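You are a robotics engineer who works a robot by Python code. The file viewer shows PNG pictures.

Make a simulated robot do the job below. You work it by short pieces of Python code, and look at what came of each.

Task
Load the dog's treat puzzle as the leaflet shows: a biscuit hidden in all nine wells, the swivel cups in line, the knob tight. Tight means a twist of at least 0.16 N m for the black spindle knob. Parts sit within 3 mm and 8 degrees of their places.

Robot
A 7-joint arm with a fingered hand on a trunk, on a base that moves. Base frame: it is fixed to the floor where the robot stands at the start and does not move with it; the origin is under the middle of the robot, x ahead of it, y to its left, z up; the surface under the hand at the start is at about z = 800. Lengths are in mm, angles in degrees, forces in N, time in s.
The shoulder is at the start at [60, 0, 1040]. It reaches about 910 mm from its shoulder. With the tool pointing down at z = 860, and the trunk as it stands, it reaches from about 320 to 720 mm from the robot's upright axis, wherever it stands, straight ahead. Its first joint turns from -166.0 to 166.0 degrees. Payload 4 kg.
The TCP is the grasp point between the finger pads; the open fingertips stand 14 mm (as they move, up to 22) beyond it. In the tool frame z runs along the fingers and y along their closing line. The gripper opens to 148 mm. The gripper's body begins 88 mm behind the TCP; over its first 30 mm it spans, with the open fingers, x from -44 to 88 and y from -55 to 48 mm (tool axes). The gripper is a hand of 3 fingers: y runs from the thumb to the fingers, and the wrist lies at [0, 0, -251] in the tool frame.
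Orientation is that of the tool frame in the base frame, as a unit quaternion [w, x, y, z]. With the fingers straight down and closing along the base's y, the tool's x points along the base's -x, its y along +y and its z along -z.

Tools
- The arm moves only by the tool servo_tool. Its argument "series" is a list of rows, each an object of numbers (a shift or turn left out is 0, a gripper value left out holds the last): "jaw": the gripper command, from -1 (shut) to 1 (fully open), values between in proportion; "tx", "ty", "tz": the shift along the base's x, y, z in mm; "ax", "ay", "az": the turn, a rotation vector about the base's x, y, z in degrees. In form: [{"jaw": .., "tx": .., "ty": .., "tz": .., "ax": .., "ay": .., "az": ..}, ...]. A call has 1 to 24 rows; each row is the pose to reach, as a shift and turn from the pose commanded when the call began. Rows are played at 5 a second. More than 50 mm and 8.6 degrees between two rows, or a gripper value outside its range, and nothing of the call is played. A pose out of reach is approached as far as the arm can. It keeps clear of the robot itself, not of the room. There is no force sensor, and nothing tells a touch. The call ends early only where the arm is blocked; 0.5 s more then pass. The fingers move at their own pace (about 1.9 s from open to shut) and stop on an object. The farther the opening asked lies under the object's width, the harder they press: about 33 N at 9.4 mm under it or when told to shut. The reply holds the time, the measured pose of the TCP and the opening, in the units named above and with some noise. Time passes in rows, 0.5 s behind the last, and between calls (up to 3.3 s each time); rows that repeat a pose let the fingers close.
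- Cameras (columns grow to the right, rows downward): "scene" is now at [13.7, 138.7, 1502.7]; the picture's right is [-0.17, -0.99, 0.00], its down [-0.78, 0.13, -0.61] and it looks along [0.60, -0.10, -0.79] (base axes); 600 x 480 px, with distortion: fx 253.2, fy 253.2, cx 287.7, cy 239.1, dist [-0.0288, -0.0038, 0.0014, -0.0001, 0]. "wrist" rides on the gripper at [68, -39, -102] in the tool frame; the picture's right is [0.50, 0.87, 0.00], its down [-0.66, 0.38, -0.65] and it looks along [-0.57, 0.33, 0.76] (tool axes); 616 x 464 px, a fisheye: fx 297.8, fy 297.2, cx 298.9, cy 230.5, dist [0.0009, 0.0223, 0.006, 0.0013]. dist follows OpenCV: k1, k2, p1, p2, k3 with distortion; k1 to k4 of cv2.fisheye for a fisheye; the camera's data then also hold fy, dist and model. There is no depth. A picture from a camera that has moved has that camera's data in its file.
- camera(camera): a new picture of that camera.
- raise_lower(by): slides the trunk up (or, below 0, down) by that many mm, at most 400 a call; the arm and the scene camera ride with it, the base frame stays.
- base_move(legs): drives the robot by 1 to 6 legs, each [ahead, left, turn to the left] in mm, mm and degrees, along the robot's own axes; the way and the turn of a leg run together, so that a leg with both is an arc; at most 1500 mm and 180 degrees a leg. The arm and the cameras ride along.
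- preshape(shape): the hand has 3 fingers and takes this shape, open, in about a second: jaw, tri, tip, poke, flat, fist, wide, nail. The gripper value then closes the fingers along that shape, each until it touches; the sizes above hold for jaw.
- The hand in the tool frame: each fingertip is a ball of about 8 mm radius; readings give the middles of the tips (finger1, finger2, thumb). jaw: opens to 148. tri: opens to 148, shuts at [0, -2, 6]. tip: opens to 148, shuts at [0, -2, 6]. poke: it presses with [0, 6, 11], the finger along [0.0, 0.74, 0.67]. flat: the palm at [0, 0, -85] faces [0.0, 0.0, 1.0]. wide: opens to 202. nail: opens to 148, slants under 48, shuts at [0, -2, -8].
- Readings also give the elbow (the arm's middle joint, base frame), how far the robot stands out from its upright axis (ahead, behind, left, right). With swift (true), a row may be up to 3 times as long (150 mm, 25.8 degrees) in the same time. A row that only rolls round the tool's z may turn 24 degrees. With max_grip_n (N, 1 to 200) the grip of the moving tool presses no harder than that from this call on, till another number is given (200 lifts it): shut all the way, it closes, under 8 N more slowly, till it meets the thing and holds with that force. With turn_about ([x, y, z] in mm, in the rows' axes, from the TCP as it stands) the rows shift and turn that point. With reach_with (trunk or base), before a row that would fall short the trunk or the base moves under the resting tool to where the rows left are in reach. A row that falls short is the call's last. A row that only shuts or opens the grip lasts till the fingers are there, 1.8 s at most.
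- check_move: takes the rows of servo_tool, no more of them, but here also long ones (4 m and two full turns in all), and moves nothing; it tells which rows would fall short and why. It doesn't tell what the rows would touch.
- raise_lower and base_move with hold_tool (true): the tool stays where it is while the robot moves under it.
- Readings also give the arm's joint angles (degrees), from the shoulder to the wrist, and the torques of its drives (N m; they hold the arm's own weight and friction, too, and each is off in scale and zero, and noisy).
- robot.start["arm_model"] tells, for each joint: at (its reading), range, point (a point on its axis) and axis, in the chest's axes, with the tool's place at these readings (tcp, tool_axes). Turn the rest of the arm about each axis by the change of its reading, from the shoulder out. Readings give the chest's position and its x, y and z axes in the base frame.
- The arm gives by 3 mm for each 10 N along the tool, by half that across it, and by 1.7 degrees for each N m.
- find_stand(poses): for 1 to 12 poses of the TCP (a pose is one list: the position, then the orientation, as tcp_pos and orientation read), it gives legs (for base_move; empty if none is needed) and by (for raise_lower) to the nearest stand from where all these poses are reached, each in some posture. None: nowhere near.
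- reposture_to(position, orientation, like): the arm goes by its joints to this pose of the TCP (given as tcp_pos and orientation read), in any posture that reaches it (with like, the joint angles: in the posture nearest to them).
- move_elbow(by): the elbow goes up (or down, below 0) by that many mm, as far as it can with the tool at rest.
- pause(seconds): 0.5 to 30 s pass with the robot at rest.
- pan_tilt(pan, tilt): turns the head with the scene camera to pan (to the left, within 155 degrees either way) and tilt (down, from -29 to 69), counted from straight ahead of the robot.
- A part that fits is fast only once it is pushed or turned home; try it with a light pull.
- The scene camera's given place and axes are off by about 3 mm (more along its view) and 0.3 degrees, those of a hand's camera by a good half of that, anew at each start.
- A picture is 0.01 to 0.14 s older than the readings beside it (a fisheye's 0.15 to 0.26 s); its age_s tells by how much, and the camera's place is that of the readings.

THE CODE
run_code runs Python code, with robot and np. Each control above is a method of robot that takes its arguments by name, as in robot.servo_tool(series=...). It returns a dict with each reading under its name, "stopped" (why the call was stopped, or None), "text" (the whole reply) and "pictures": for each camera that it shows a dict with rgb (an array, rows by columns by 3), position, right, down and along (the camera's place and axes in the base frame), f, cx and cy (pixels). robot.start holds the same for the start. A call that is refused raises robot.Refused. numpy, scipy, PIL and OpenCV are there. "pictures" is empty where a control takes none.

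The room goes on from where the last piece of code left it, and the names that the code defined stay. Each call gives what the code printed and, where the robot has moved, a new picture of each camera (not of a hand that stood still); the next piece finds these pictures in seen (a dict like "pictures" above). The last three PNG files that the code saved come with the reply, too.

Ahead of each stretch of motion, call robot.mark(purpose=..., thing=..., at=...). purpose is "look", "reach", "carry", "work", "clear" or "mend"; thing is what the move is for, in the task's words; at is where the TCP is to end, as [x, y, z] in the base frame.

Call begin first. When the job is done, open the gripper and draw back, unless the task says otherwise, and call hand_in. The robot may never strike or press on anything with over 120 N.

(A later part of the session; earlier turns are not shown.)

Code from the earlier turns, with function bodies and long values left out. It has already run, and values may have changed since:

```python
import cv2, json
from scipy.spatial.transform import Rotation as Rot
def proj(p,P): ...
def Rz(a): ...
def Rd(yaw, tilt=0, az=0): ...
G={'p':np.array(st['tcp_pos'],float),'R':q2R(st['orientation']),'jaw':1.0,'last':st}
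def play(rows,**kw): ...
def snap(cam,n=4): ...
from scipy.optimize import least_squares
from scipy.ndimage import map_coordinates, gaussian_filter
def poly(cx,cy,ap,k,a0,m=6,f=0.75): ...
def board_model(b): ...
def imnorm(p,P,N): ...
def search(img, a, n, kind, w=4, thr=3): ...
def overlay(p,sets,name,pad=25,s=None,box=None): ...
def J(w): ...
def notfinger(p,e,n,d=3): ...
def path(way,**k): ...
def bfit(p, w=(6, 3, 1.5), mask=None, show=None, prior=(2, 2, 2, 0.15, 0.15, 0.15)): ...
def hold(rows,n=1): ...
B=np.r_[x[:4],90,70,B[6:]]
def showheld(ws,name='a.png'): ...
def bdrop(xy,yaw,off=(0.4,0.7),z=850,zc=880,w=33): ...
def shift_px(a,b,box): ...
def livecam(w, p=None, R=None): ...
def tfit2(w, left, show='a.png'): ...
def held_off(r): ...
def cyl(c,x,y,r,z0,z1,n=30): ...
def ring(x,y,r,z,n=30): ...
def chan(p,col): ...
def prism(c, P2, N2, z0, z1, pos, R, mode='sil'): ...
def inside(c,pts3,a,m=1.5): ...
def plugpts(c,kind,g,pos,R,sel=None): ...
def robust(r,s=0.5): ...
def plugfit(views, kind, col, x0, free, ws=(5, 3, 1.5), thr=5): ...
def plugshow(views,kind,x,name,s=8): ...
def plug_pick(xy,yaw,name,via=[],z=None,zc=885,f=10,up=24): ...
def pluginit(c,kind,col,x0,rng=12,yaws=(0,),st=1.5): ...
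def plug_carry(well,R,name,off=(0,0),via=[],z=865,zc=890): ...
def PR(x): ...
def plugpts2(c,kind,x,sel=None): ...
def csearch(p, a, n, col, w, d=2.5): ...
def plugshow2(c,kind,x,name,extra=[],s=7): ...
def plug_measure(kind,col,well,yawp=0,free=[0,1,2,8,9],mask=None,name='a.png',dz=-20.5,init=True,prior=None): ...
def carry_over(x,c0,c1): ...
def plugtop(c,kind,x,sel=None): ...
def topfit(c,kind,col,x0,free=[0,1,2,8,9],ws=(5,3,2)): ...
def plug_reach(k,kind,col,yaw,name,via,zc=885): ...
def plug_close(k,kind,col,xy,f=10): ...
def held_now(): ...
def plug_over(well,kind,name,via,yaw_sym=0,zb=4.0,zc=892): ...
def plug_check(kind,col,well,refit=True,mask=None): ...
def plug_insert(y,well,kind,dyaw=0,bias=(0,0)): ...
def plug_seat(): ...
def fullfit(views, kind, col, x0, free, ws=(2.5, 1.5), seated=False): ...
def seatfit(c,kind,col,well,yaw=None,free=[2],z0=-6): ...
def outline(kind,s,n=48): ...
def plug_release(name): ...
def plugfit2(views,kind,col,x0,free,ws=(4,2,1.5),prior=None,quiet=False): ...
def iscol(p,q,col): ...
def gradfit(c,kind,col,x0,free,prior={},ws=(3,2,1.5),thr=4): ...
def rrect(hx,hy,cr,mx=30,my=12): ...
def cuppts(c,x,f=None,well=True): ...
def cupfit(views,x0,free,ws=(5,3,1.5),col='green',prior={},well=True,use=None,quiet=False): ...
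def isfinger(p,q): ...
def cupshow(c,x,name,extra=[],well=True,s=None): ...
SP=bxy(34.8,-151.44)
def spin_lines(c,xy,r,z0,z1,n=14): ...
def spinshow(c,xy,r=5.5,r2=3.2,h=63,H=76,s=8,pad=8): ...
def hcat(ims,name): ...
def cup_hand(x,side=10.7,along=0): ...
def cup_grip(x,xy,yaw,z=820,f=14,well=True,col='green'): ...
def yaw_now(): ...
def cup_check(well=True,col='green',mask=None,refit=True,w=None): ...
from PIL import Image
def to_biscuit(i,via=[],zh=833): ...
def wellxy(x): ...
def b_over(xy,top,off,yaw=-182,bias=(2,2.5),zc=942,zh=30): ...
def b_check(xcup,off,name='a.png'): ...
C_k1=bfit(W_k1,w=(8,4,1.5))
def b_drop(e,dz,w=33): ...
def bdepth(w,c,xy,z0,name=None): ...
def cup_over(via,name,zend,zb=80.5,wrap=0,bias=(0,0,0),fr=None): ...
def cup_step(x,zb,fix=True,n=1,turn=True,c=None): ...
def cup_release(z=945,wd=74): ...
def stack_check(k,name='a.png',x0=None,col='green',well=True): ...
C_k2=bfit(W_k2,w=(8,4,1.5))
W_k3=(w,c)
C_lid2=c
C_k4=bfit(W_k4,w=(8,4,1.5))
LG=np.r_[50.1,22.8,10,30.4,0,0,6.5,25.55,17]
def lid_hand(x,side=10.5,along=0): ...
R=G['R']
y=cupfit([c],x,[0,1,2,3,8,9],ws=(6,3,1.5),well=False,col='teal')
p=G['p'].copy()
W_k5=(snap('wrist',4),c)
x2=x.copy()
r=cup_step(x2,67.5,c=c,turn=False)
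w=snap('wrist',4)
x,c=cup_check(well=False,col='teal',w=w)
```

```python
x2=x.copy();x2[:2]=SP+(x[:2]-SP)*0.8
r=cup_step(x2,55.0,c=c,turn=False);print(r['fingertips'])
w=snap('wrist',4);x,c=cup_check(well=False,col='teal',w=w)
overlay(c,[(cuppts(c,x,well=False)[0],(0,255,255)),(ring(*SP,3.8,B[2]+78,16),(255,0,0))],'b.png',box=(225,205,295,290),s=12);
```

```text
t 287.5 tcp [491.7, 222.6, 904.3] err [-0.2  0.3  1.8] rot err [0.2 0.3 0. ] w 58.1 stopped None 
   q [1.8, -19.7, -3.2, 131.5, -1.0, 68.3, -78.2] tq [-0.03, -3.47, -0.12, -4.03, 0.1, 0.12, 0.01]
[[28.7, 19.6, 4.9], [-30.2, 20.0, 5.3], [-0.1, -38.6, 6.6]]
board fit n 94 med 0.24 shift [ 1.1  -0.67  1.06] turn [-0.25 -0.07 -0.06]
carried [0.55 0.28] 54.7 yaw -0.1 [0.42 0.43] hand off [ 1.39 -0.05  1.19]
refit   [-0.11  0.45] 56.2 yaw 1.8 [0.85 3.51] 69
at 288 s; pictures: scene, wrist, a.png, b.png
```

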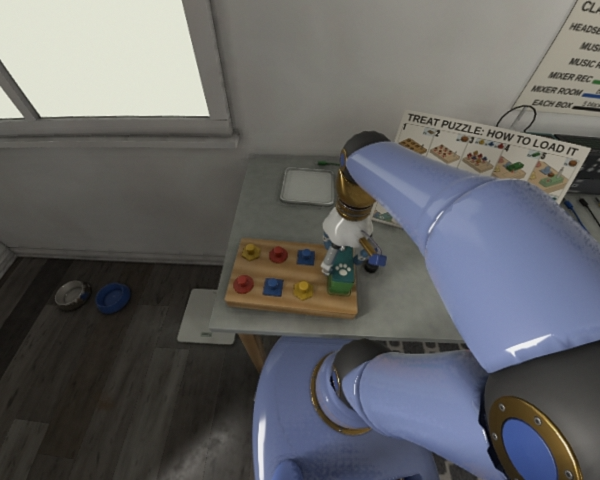

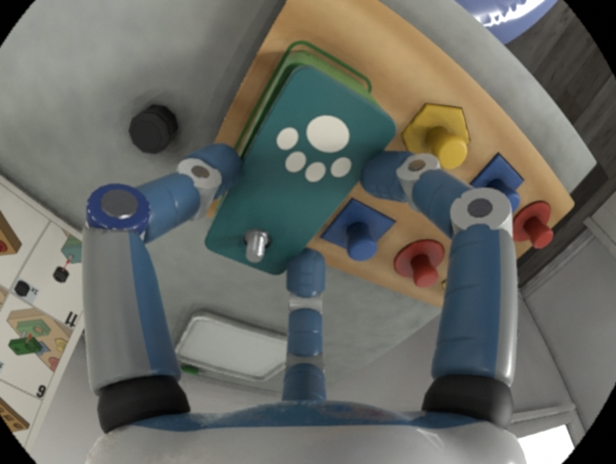

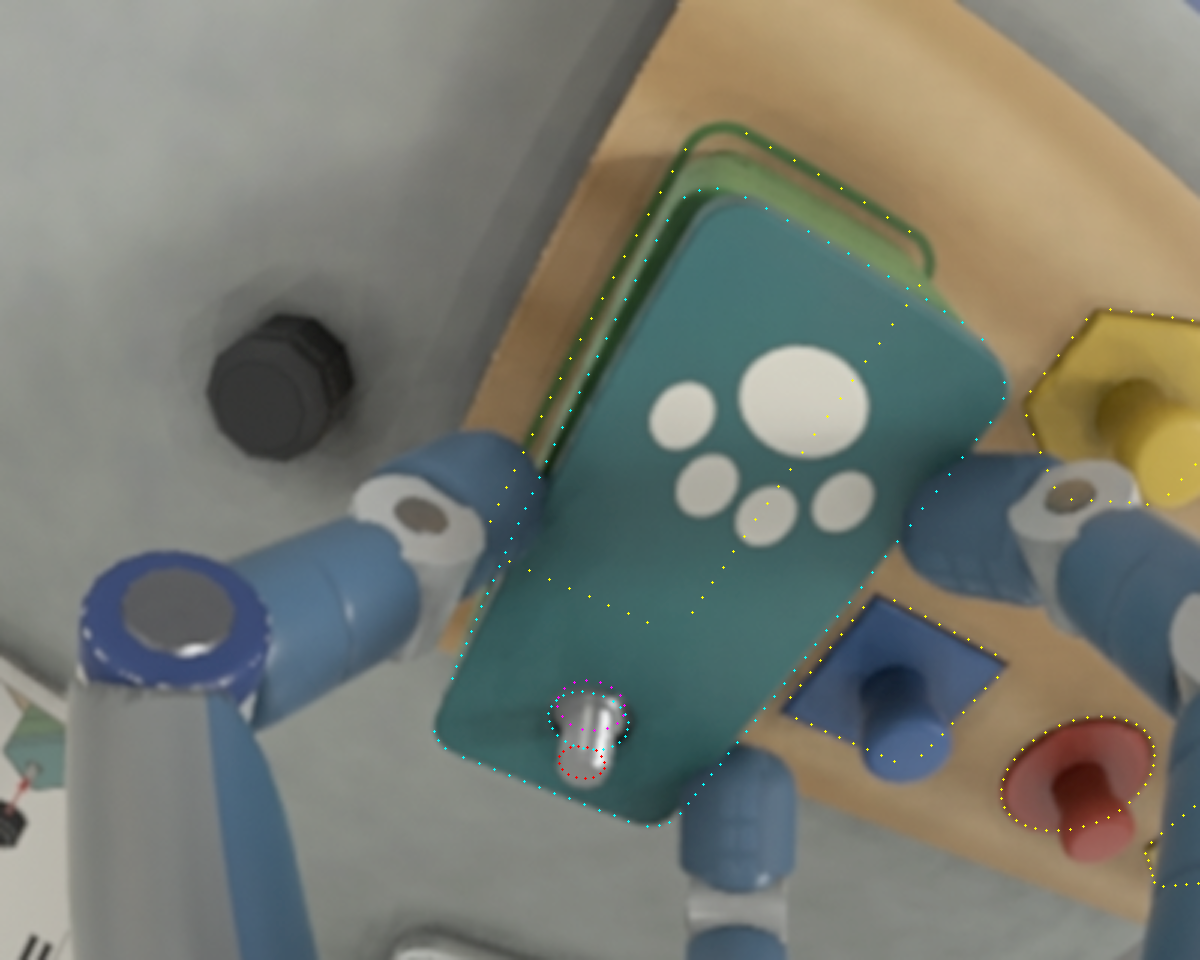

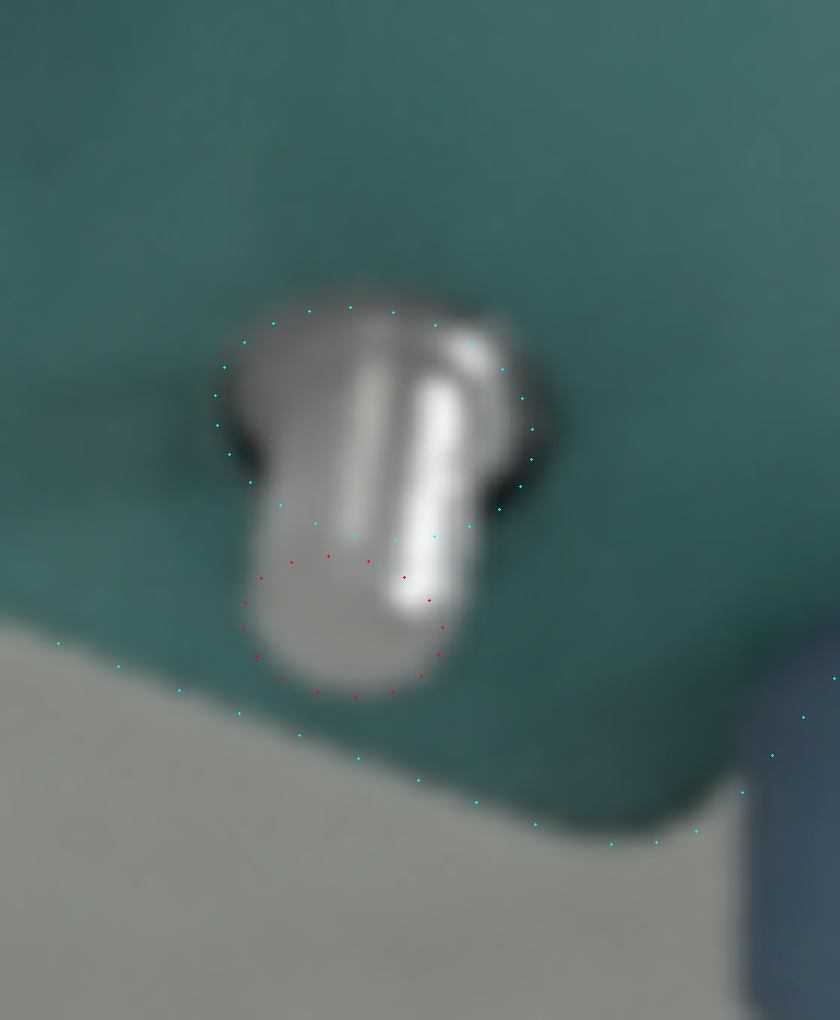

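```python
c_now=c;w_now=w
K0=np.array([560.7,137.4,810])
views=[C_k1,C_k2,C_k4,W_k5[1],c_now,W_k3[1],G['held'][1]]
views=[C_k1,C_k4,W_k5[1],c_now,W_k3[1],C_lid2]
ims=[]
for v in views:
    u,vv=proj(v,K0[None])[0];u,vv=int(u),int(vv);im=v['rgb'][max(vv-36,0):vv+36,max(u-36,0):u+36].astype(float)
    im=cv2.resize(im,(432,432),interpolation=cv2.INTER_CUBIC);im=np.clip(255*(np.clip(im,0,255)/170.)**0.6,0,255).astype(np.uint8);ims.append(im)
Image.fromarray(np.vstack([np.hstack(ims[:3]),np.hstack(ims[3:])])).save('a.png')
```

```text
at 288 s; pictures: a.png
```

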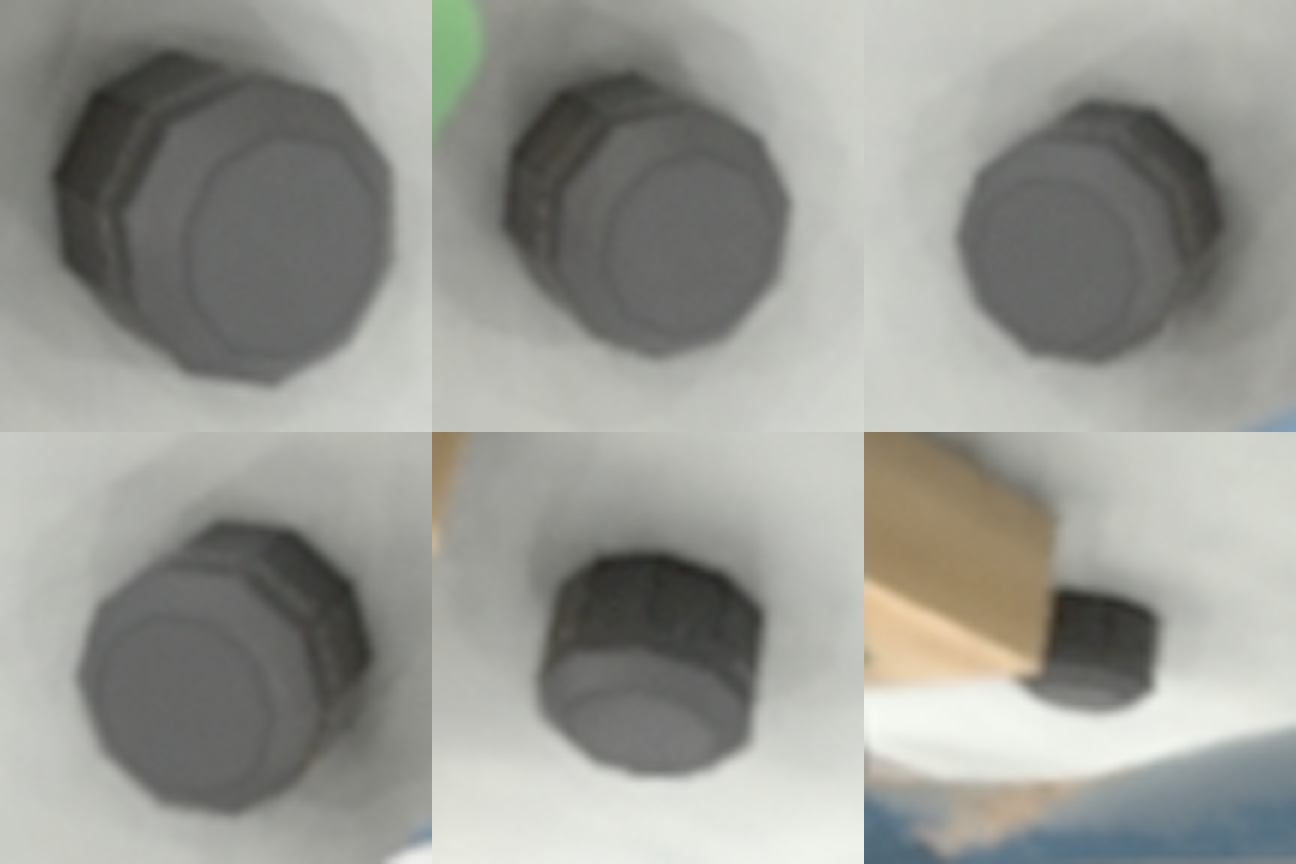

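```python
def lum(c): return c['rgb'].astype(float).mean(2)
def knobpts(c,k,nside,f=None):
    P2,N2=poly(0,0,k[4],nside,0,m=3,f=.6);R=Rot.from_rotvec(np.radians([k[6],k[7],0]))*Rz(k[3])
    T,Bm,N,f0=prism(c,P2,N2,0,k[5],k[:3],R);f=f0 if f is None else f
    return np.where(f[:,None],Bm,T),N,f,T
def knobfit(views,k0,free,nside=10,ws=(6,3,1.5),quiet=False,shift=False):
    k=np.array(k0,float);D=np.zeros((len(views),2))
    def cam(i,D):
        c=dict(views[i]);c['position']=c['position']+np.r_[D[i],0];return c
    for w in ws:
        obs=[]
        for i in range(len(views)):
            c=cam(i,D);P,N,f,T=knobpts(c,k,nside);a,n=imnorm(c,P,N);e,ok=search(lum(c),a,n,0,w,6);ok&=notfinger(c,e,n);obs.append((e,n,ok,f))
        def res(y):
            z=k.copy();z[free]=y[:len(free)];D2=y[len(free):].reshape(-1,2) if shift else D
            return np.r_[robust(np.concatenate([(((proj(cam(i,D2),knobpts(cam(i,D2),z,nside,f)[0])-e)*n).sum(1))[ok] for i,(e,n,ok,f) in enumerate(obs)]),.3),D2.ravel()/.5]
        s=least_squares(res,np.r_[k[free],D.ravel()] if shift else k[free]);k[free]=s.x[:len(free)]
        if shift:D=s.x[len(free):].reshape(-1,2)
    if not quiet:print(nside,k,[int(o[2].sum()) for o in obs],'rms',np.sqrt(np.mean(s.fun**2)).round(3),D.round(1).tolist() if shift else '')
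    return k,np.mean(s.fun**2),[cam(i,D) for i in range(len(views))]
V=[C_k1,C_k2,C_k4,W_k5[1],c_now]
best=None
for ns in(8,9,10,12):
    rs=[knobfit(V,[560.7,137.4,800.5,a,14,19,0,0],[0,1,3,4,5],ns,quiet=True,shift=True) for a in np.arange(0,360/ns,12)]
    k,cst,cs_=min(rs,key=lambda t:t[1]);print(ns,k,cst)
    if best is None or cst<best[1]:best=(k,cst,cs_,ns)
KN,_,cs_,NS=best
ims=[]
for v in cs_:
    u,vv=proj(v,K0[None])[0].astype(int);P,N,f,T=knobpts(v,KN,NS)
    ims.append(overlay(v,[(T,(255,0,0)),(P,(0,255,255)),(ring(*KN[:2],10,KN[2]+KN[5],24),(255,255,0))],None,box=(u-36,vv-36,u+36,vv+36),s=6))
Image.fromarray(np.vstack([np.hstack(ims[:3]),np.hstack(ims[2:])])).save('a.png')
```

```text
8 [561.65 138.22 800.5   34.53  16.16  17.08   0.     0.  ] 1.1019684055602814
9 [561.49 138.26 800.5   10.11  16.1   17.59   0.     0.  ] 0.9003893495301302
10 [561.52 138.38 800.5   -6.89  16.09  17.74   0.     0.  ] 0.3127130540420845
12 [561.46 138.42 800.5    0.11  16.11  18.     0.     0.  ] 0.7950185024926143
at 288 s; pictures: a.png
```

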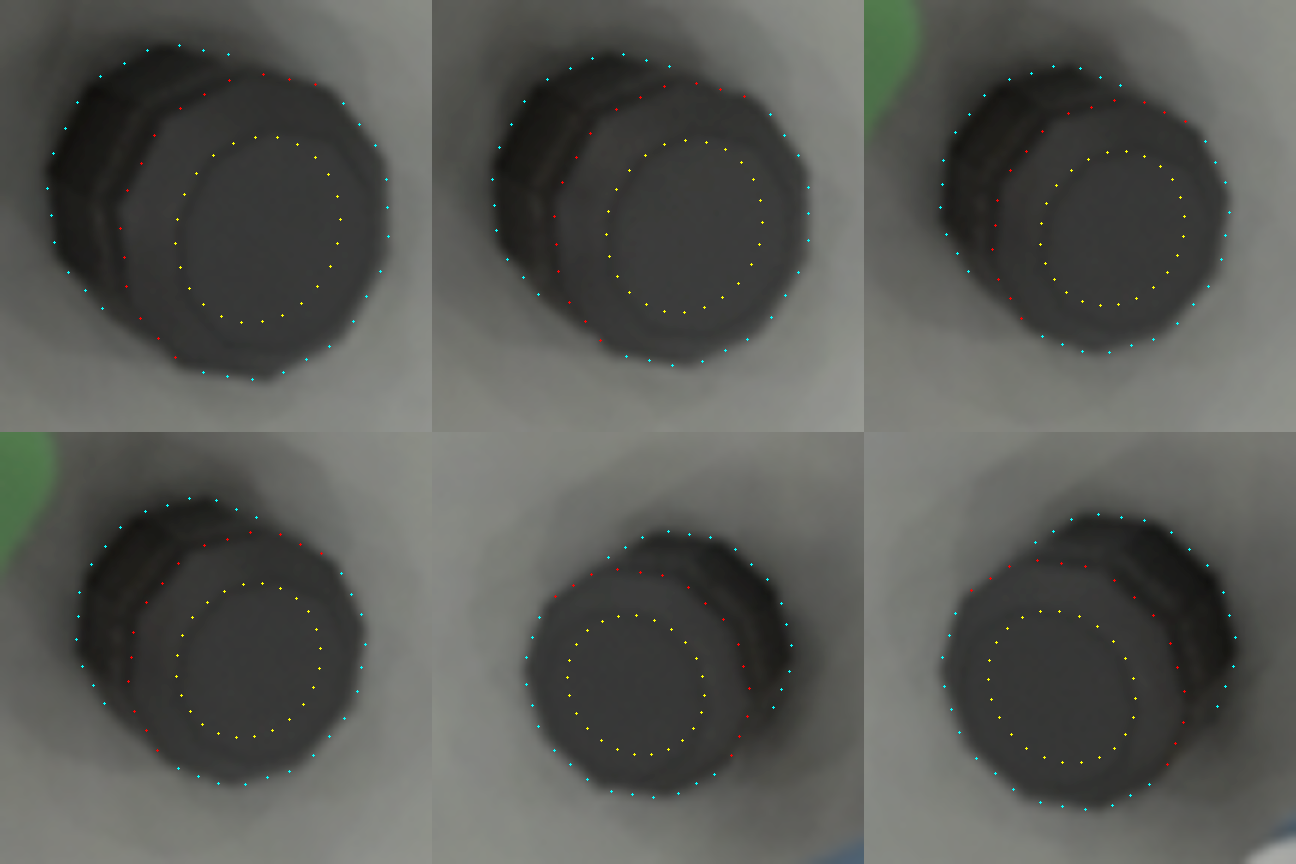

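```python
robot.mark(purpose='clear',thing='lid',at=[*G['p'][:2],936])
r=cup_release(936)
w=snap('wrist',4);c=bfit(w,w=(8,4,1.5));W_lidon=(w,c);print('hand off',c['position']-livecam(w)['position'])
x=np.r_[SP,B[2]+54,B[3],LG]
overlay(c,[(cuppts(c,x,well=False)[0],(0,255,255)),(board_model(B)[0],(255,255,0))],'a.png',box=(180,0,440,260),s=4);
```

```text
t 289.8 tcp [493.0, 222.1, 936.2] err [ 1.1 -0.2  0.2] rot err [0.2 0.3 0. ] w 73.0 stopped None 
   q [1.7, -21.0, -3.2, 126.5, -1.0, 74.6, -78.2] tq [0.06, -2.43, -0.25, -4.46, 0.02, 0.03, -0.01]
board fit n 101 med 0.25 shift [-0.21  0.03  0.06] turn [-0.16 -0.07 -0.05]
hand off [ 0.68 -0.65  0.56]
at 290 s; pictures: scene, wrist, a.png
```

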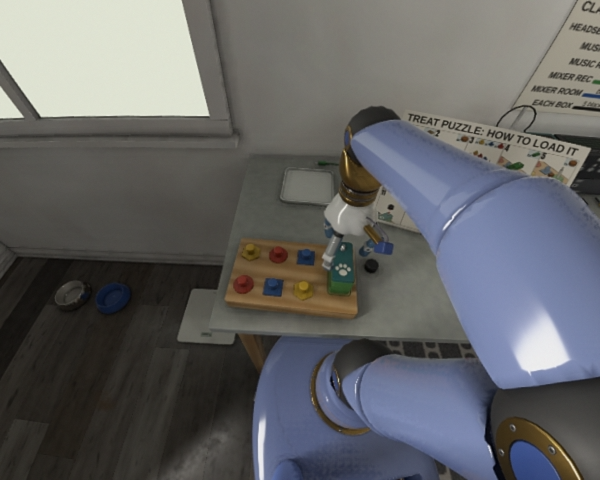

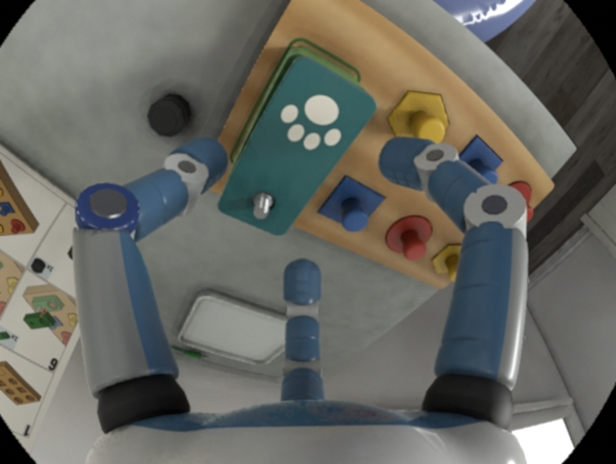

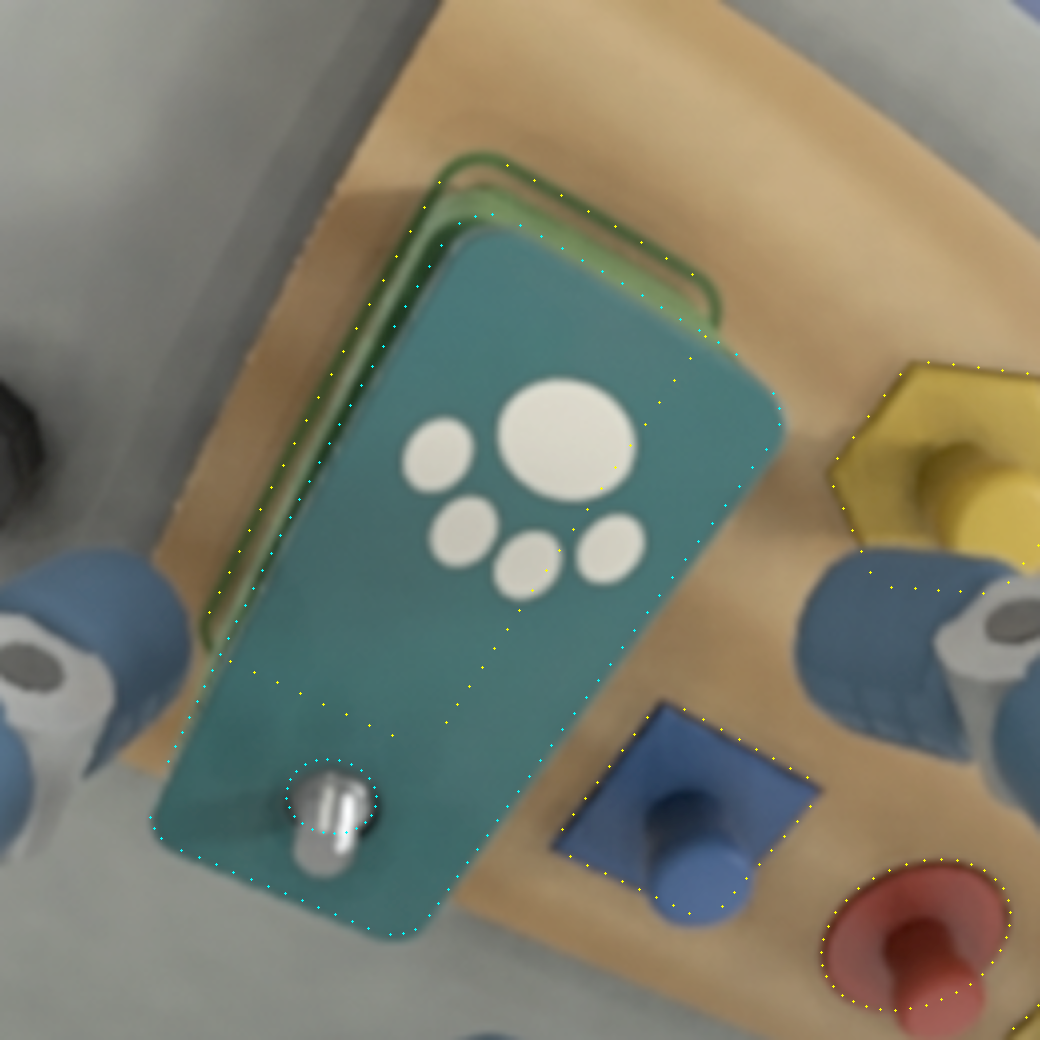

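```python
kxy=KN[:2]-[0.7,-0.5];yaw=27;R=Rd(yaw)
robot.mark(purpose='reach',thing='spindle knob',at=[*kxy,818])
p=G['p'].copy()
r=play(hold(path([(np.r_[kxy,937],R,J(44)),(np.r_[kxy,846],R,J(44))],rad=16,v1=4),2))
w=snap('wrist',4);c=livecam(w);k,_,_=knobfit([c],KN,[0,1,2,3],10,ws=(8,4,1.5))
P,N,f,T=knobpts(c,k,10);overlay(c,[(T,(255,0,0)),(P,(0,255,255))],'a.png',box=(220,90,390,260),s=6);print(k[:3]-G['p'])
```

```text
t 291.9 tcp [562.1, 138.0, 845.9] err [ 1.3 -0.9 -0.1] rot err [ 0.1  0.  -0.2] w 43.2 stopped None 
   q [3.9, -7.5, -21.9, 131.3, -3.2, 55.7, -111.0] tq [-0.06, -6.09, 0.29, -3.64, -0.04, 0.05, 0.03]
10 [559.82 140.18 799.82  -6.87  16.09  17.74   0.     0.  ] [23] rms 0.664 
[ -1.     1.3  -46.18]
at 292 s; pictures: scene, wrist, a.png
```

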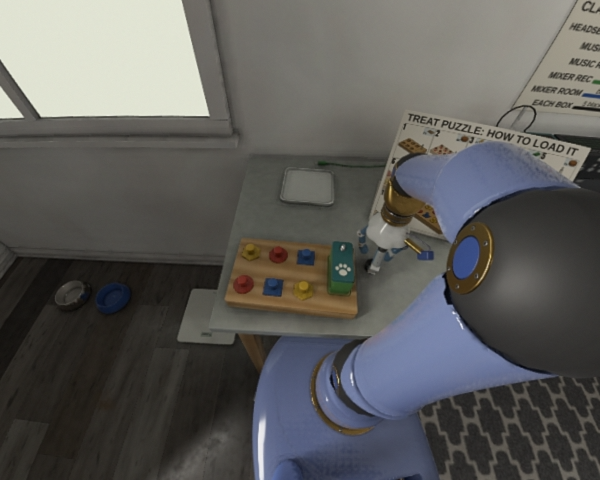

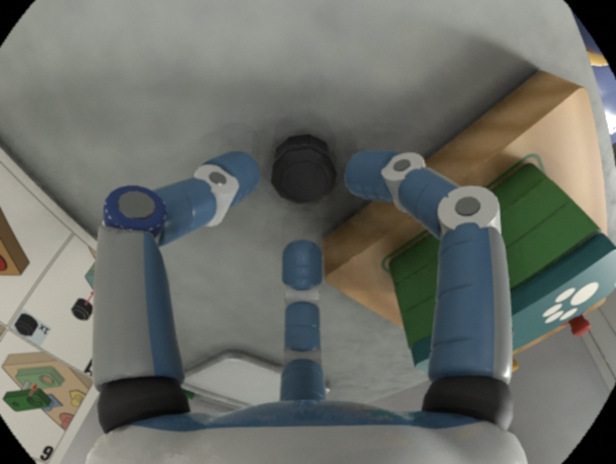

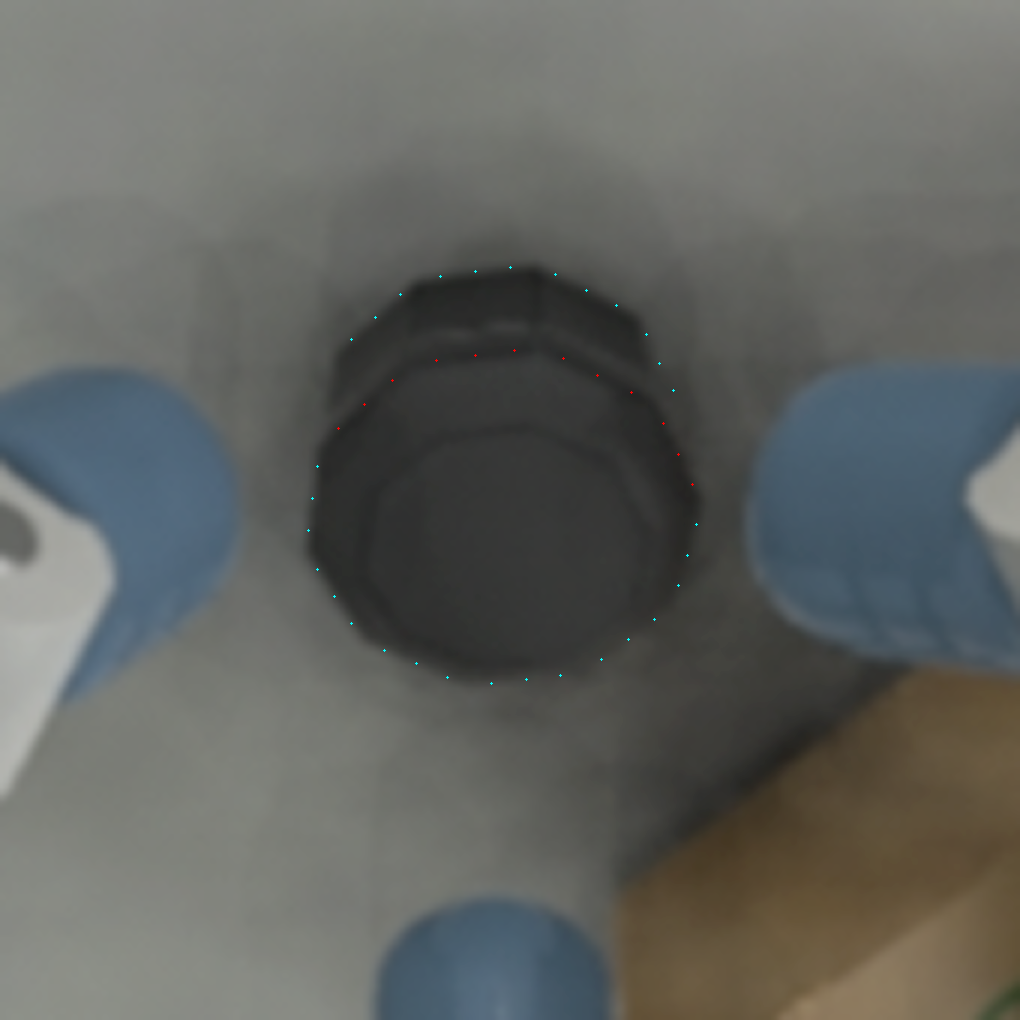

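```python
R=Rd(23.5);e=np.r_[k[:2]-R.apply([0,0.6,0])[:2],816.9];j=G['jaw']
rows=path([(e+[0,0,16],R,j),(e,R,j)],v0=8,v1=2,acc=10)
r=play(rows+[(e,R,j),(e,R,-1),(e,R,-1),(e,R,-1)],max_grip_n=8);print(r['fingertips']);off=held_off(r)
w=snap('wrist',4);c=livecam(w);k2,_,_=knobfit([c],k,[0,1,3],10,ws=(5,3,1.5))
P,N,f,T=knobpts(c,k2,10);overlay(c,[(T,(255,0,0)),(P,(0,255,255))],'a.png',box=(220,120,390,290),s=6);print(G['R'].inv().apply(k2[:3]-G['p']))
```

```text
t 294.1 tcp [560.7, 138.8, 817.0] err [ 0.6 -0.8  0.1] rot err [0.1 0.  0.2] w 27.7 stopped None 
   q [4.3, -4.4, -22.3, 134.4, -2.0, 49.7, -109.1] tq [-0.17, -6.03, -0.2, -3.54, 0.06, 0.04, 0.0]
[[20.0, 11.0, 6.1], [-19.9, 10.7, 6.3], [0.8, -19.7, 6.0]]
centre [0.12 2.08] radius 23.787857448037787
10 [560.06 143.66 799.82  -9.21  16.09  17.74   0.     0.  ] [13] rms 0.389 
[-1.61  3.69 17.08]
at 294 s; pictures: scene, wrist, a.png
```

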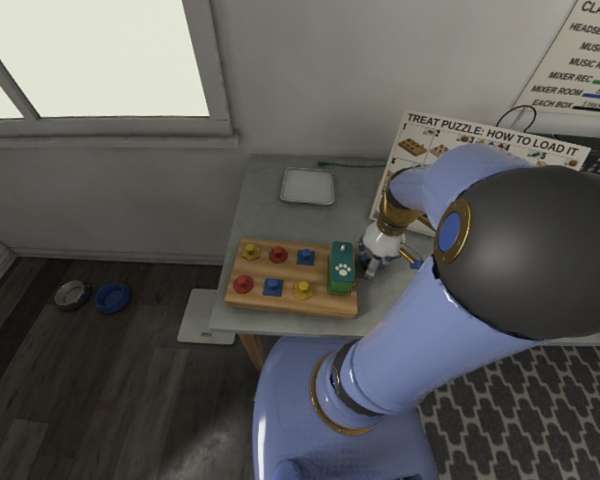

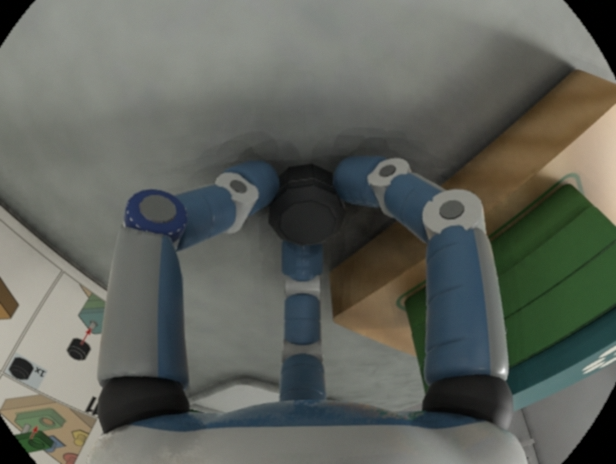

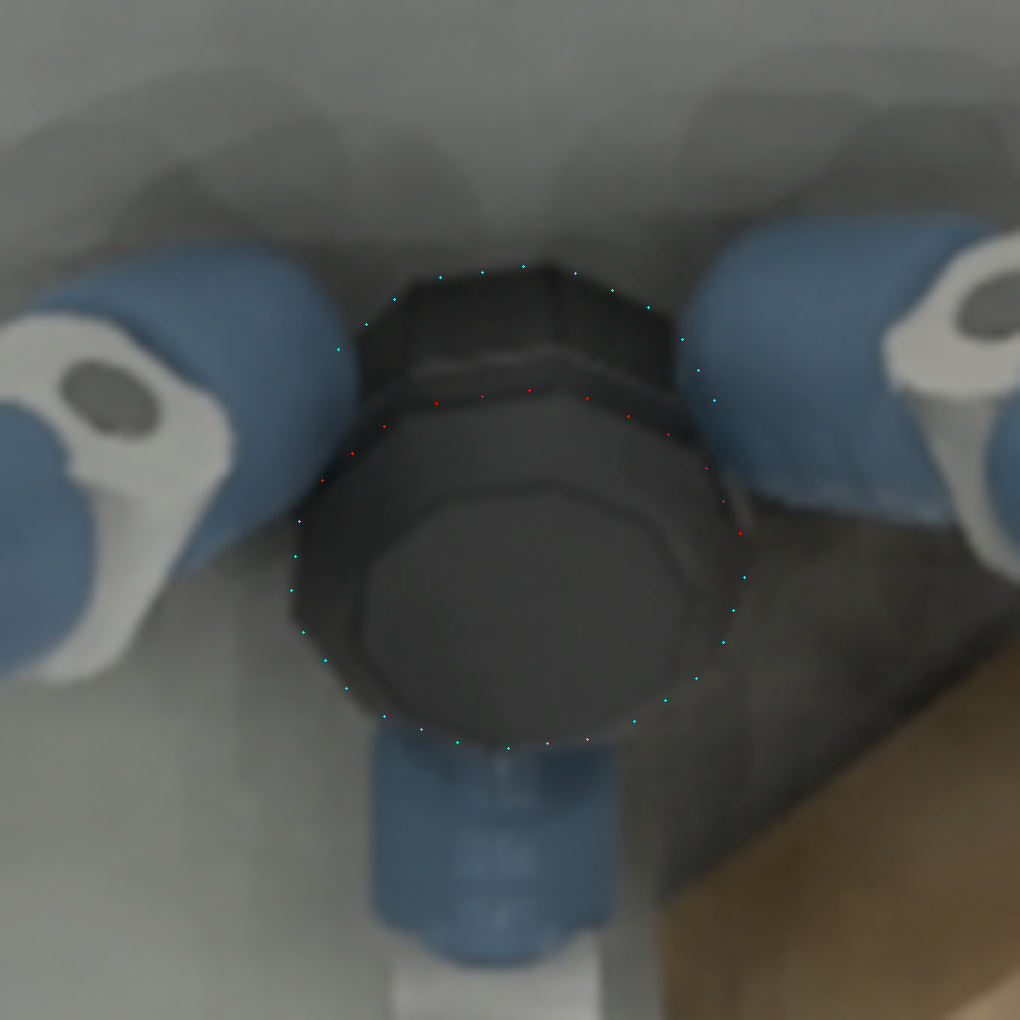

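```python
KH=(k2,c);KOFF=np.array([-0.5,2.1,0])
def kcarry(k,c0,c1):
    x=np.r_[k[:4],0,0,0,0,k[6:8]];y=carry_over(x,c0,c1);return np.r_[y[:4],k[4:6],y[8:10]]
yaw=96;R=Rd(yaw);q=np.r_[SP-[1.4,1.2],B[2]+78+3+17.1-0.8]-R.apply(KOFF);print(q)
robot.mark(purpose='carry',thing='spindle knob',at=[q[0],q[1],928])
p=G['p'].copy()
r=play(hold(path([(np.r_[p[:2],880],G['R']),(np.r_[p[:2]+[-3,6],946],Rd(48)),(np.r_[q[:2],948],Rd(90)),(q,R)],rad=22,v0=5,v1=1.5,acc=10),2));print(r['fingertips'])
def knob_check(name='a.png',free=[0,1,2,3],n=4):
    global KH
    w=snap('wrist',n);c=bfit(w,w=(8,4,1.5));k=kcarry(*KH,c);print('hand off',c['position']-livecam(w)['position'])
    print('carried',k[:2]-SP,round(k[2]-B[2],2),round(k[3],1),k[6:8])
    k1,_,_=knobfit([c],k,free,10,ws=(4,2,1.5),quiet=True);print('refit  ',k1[:2]-SP,round(k1[2]-B[2],2),round(k1[3],1),k1[6:8])
    P,N,f,T=knobpts(c,k,10);xl=np.r_[SP,B[2]+54,B[3],LG]
    overlay(c,[(T,(255,0,0)),(P,(0,255,255)),(ring(*SP,3.8,B[2]+78,16),(255,0,255)),(cuppts(c,xl,well=False)[0],(255,255,0))],name,box=(200,90,410,290),s=5)
    return k,k1,c
k,k1,c=knob_check()
```

```text
[522.66 218.54 931.72]
t 297.8 tcp [523.3, 218.3, 932.3] err [ 0.6 -0.2  0.6] rot err [-0.2  0.1 -0.1] w 27.2 stopped None 
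   q [-13.3, -16.9, -17.8, 123.3, -5.5, 73.2, -158.4] tq [-0.06, -4.02, 0.3, -4.59, 0.05, 0.0, 0.05]
[[20.0, 11.0, 6.1], [-18.6, 10.8, 6.0], [0.8, -19.7, 6.0]]
board fit n 89 med 0.15 shift [ 2.87  0.37 -0.16] turn [ 0.13 -0.13  0.13]
hand off [3.24 0.27 0.92]
carried [ 0.09 -0.01] 81.15 63.3 [-0.    0.01]
refit   [ 0.73 -1.06] 83.21 64.0 [-0.    0.01]
at 298 s; pictures: scene, wrist, a.png
```

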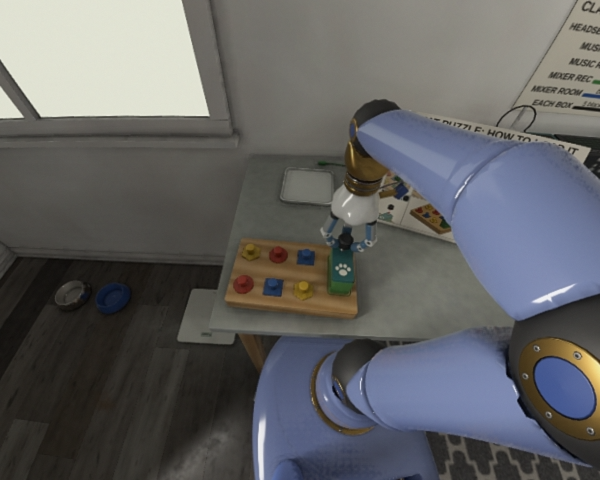

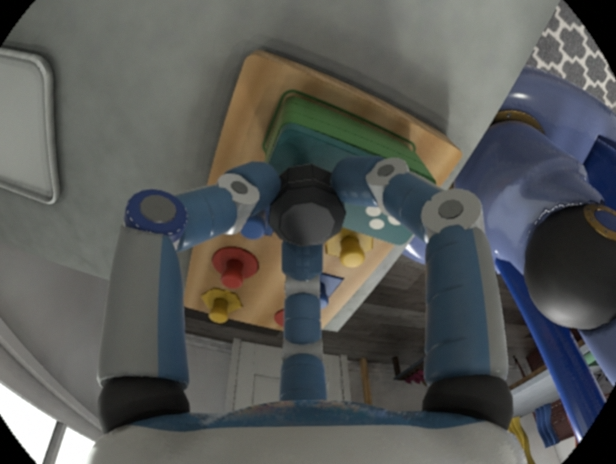

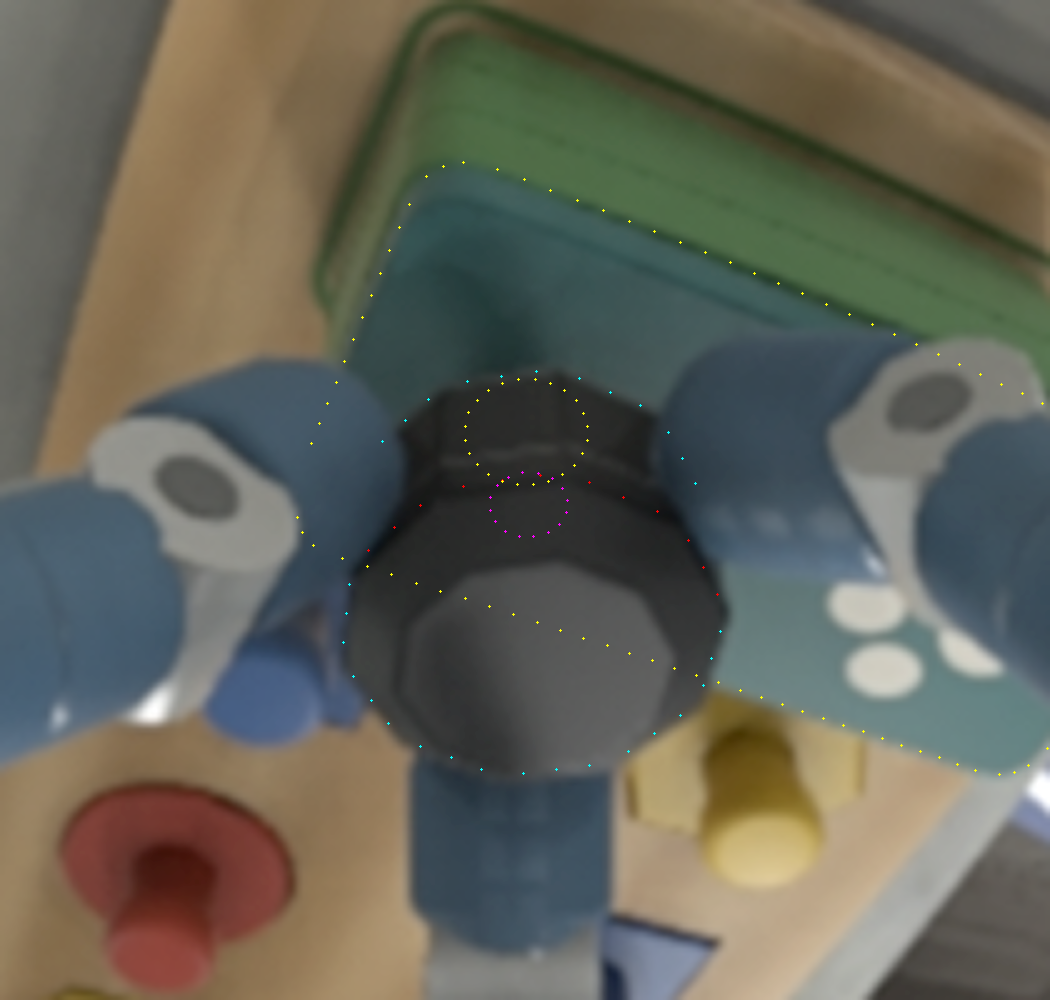

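```python
KH=(k,c);W0=c
def tq(n=1):
    return np.array(G['last']['joint torques'])
p=G['p'].copy();R=G['R'];e=p+[-0.1,0.1,-6]
r=play(hold([(p+(e-p)*f,R,-1) for f in(.35,.6,.8,1)],1));print(r['fingertips'])
k,k1,c=knob_check()
def diffshow(c0,c1,name='b.png',box=(240,140,370,270),s=5):
    x0,y0,x1,y1=box;ims=[cv2.resize(np.clip(255*(v['rgb'][y0:y1,x0:x1]/200.)**.7,0,255).astype(np.uint8),None,fx=s,fy=s,interpolation=cv2.INTER_CUBIC) for v in(c0,c1)]
    for im in ims:
        for t in range(0,im.shape[0],50): im[t,::6]=(255,255,0);im[::6,t]=(255,255,0)
    Image.fromarray(np.hstack(ims)).save(name)
diffshow(W0,c)
```

```text
t 298.9 tcp [522.4, 218.6, 925.4] err [-0.2 -0.  -0.3] rot err [-0.2 -0.  -0.2] w 27.0 stopped None 
   q [-13.3, -16.7, -17.9, 124.2, -5.4, 71.9, -158.4] tq [0.22, -3.78, 0.49, -4.31, 0.03, 0.01, -0.02]
[[20.0, 11.0, 6.1], [-20.0, 10.2, 5.8], [0.8, -19.7, 6.0]]
board fit n 86 med 0.14 shift [2.56 0.07 1.93] turn [ 0.18 -0.05  0.09]
hand off [3.33 0.27 1.51]
carried [0.14 0.12] 75.73 63.2 [-0.01  0.02]
refit   [ 1.14 -1.24] 78.2 63.8 [-0.01  0.02]
at 299 s; pictures: scene, wrist, a.png, b.png
```

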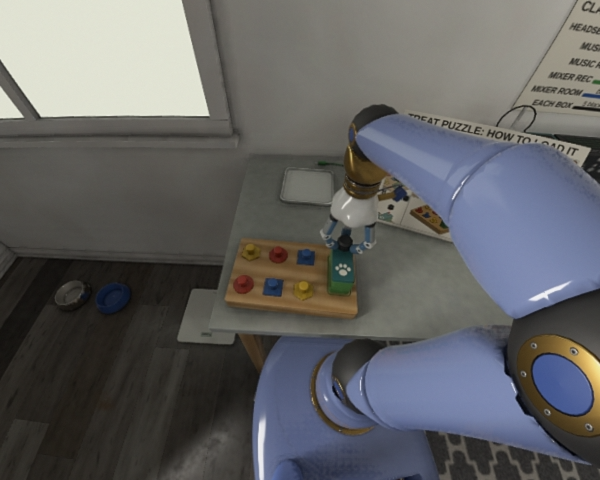

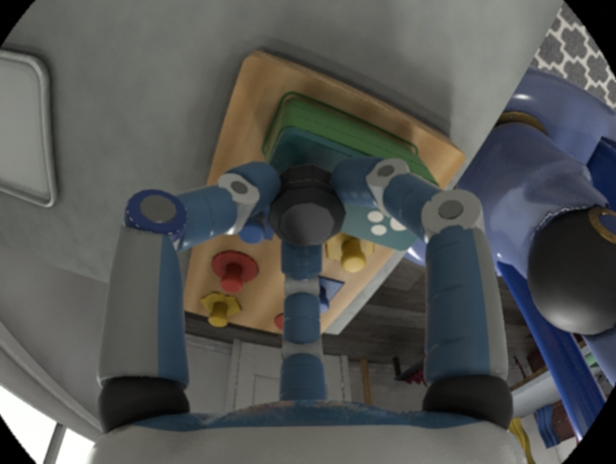

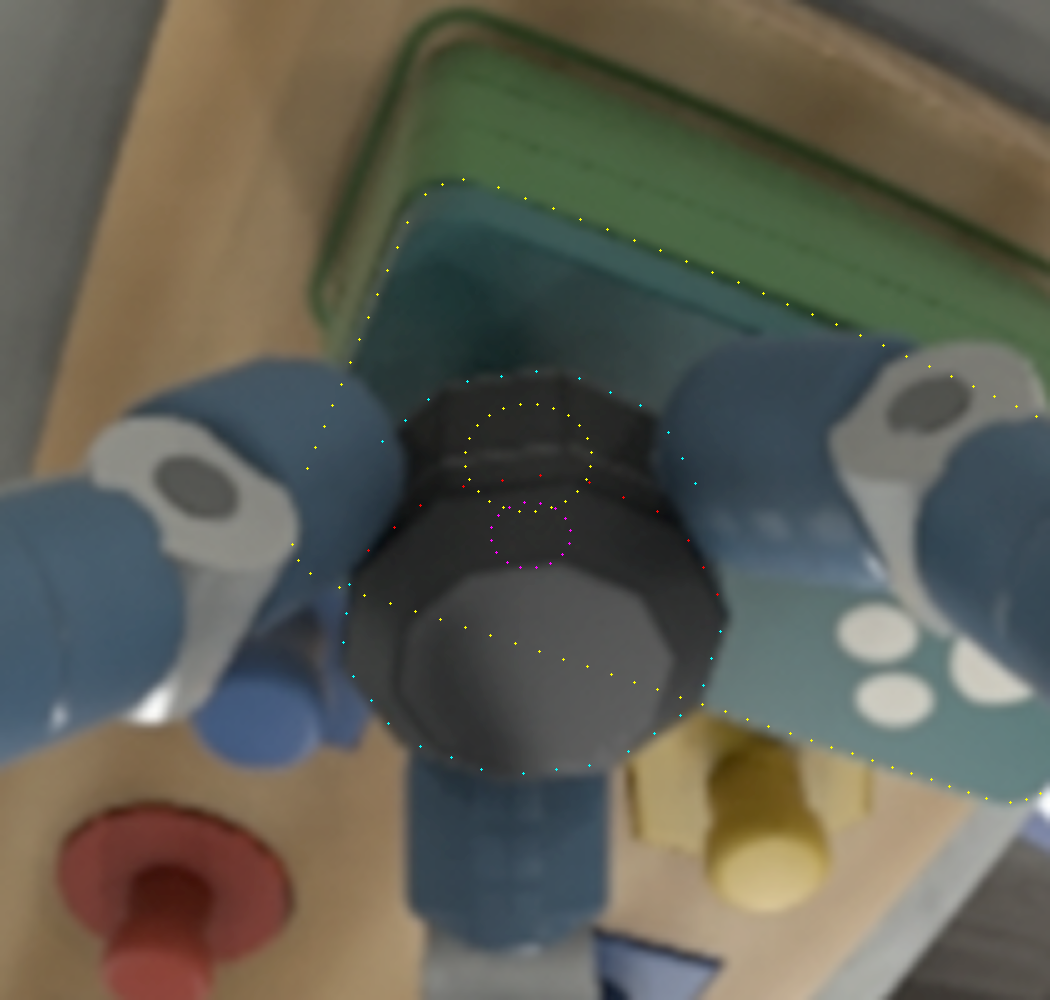

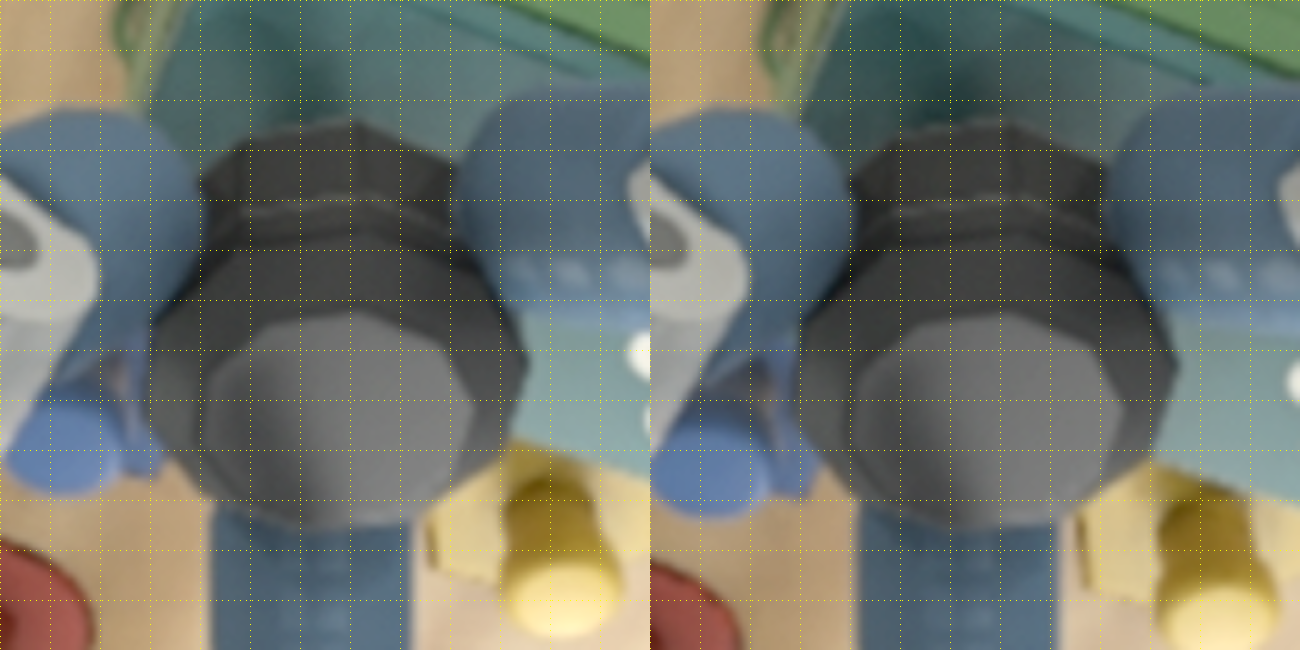

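```python
def kshift(c0,c1):
    from scipy.ndimage import shift as sh
    a=lum(c0);b=lum(c1);Y,X=np.mgrid[183:240,278:336];m=((X-307)/29.)**2+((Y-212)/29.)**2<1;X=X[m];Y=Y[m];va=a[Y,X]
    def res(t):
        th=np.radians(t[4]);x=X-307;y=(Y-216)/.8;xr=307+x*np.cos(th)-y*np.sin(th)+t[0];yr=216+.8*(x*np.sin(th)+y*np.cos(th))+t[1]
        return map_coordinates(b,[yr,xr],order=3)*t[2]+t[3]-va
    return least_squares(res,[0,0,1,0,0],loss='soft_l1',f_scale=2).x[[0,1,4]]
print(kshift(W0,c));W1=c
p=G['p'].copy();e=p+[0,0,-3.5]
r=play(hold([(p+(e-p)*f,R,-1) for f in(.4,.75,1)],1));print(r['fingertips'])
k,k1,c=knob_check();print(kshift(W0,c));diffshow(W0,c)
```

```text
[-0.3   0.13  0.42]
t 300.0 tcp [523.8, 218.8, 923.5] err [1.2 0.2 1.3] rot err [-0.2 -0.  -0.2] w 27.0 stopped None 
   q [-13.3, -16.7, -18.0, 124.8, -5.5, 71.4, -158.4] tq [0.18, -3.85, 0.11, -4.4, -0.06, 0.09, -0.04]
[[20.0, 11.0, 6.1], [-20.0, 10.2, 5.8], [0.8, -19.7, 6.0]]
board fit n 82 med 0.18 shift [ 4.05 -0.44  0.19] turn [ 0.14 -0.14  0.17]
hand off [ 3.03 -0.24  0.67]
carried [-0.23 -0.19] 71.53 63.2 [0.07 0.06]
refit   [-0.28 -0.01] 72.58 66.0 [0.07 0.06]
[-0.52  0.39  0.5 ]
at 300 s; pictures: scene, wrist, a.png, b.png
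```

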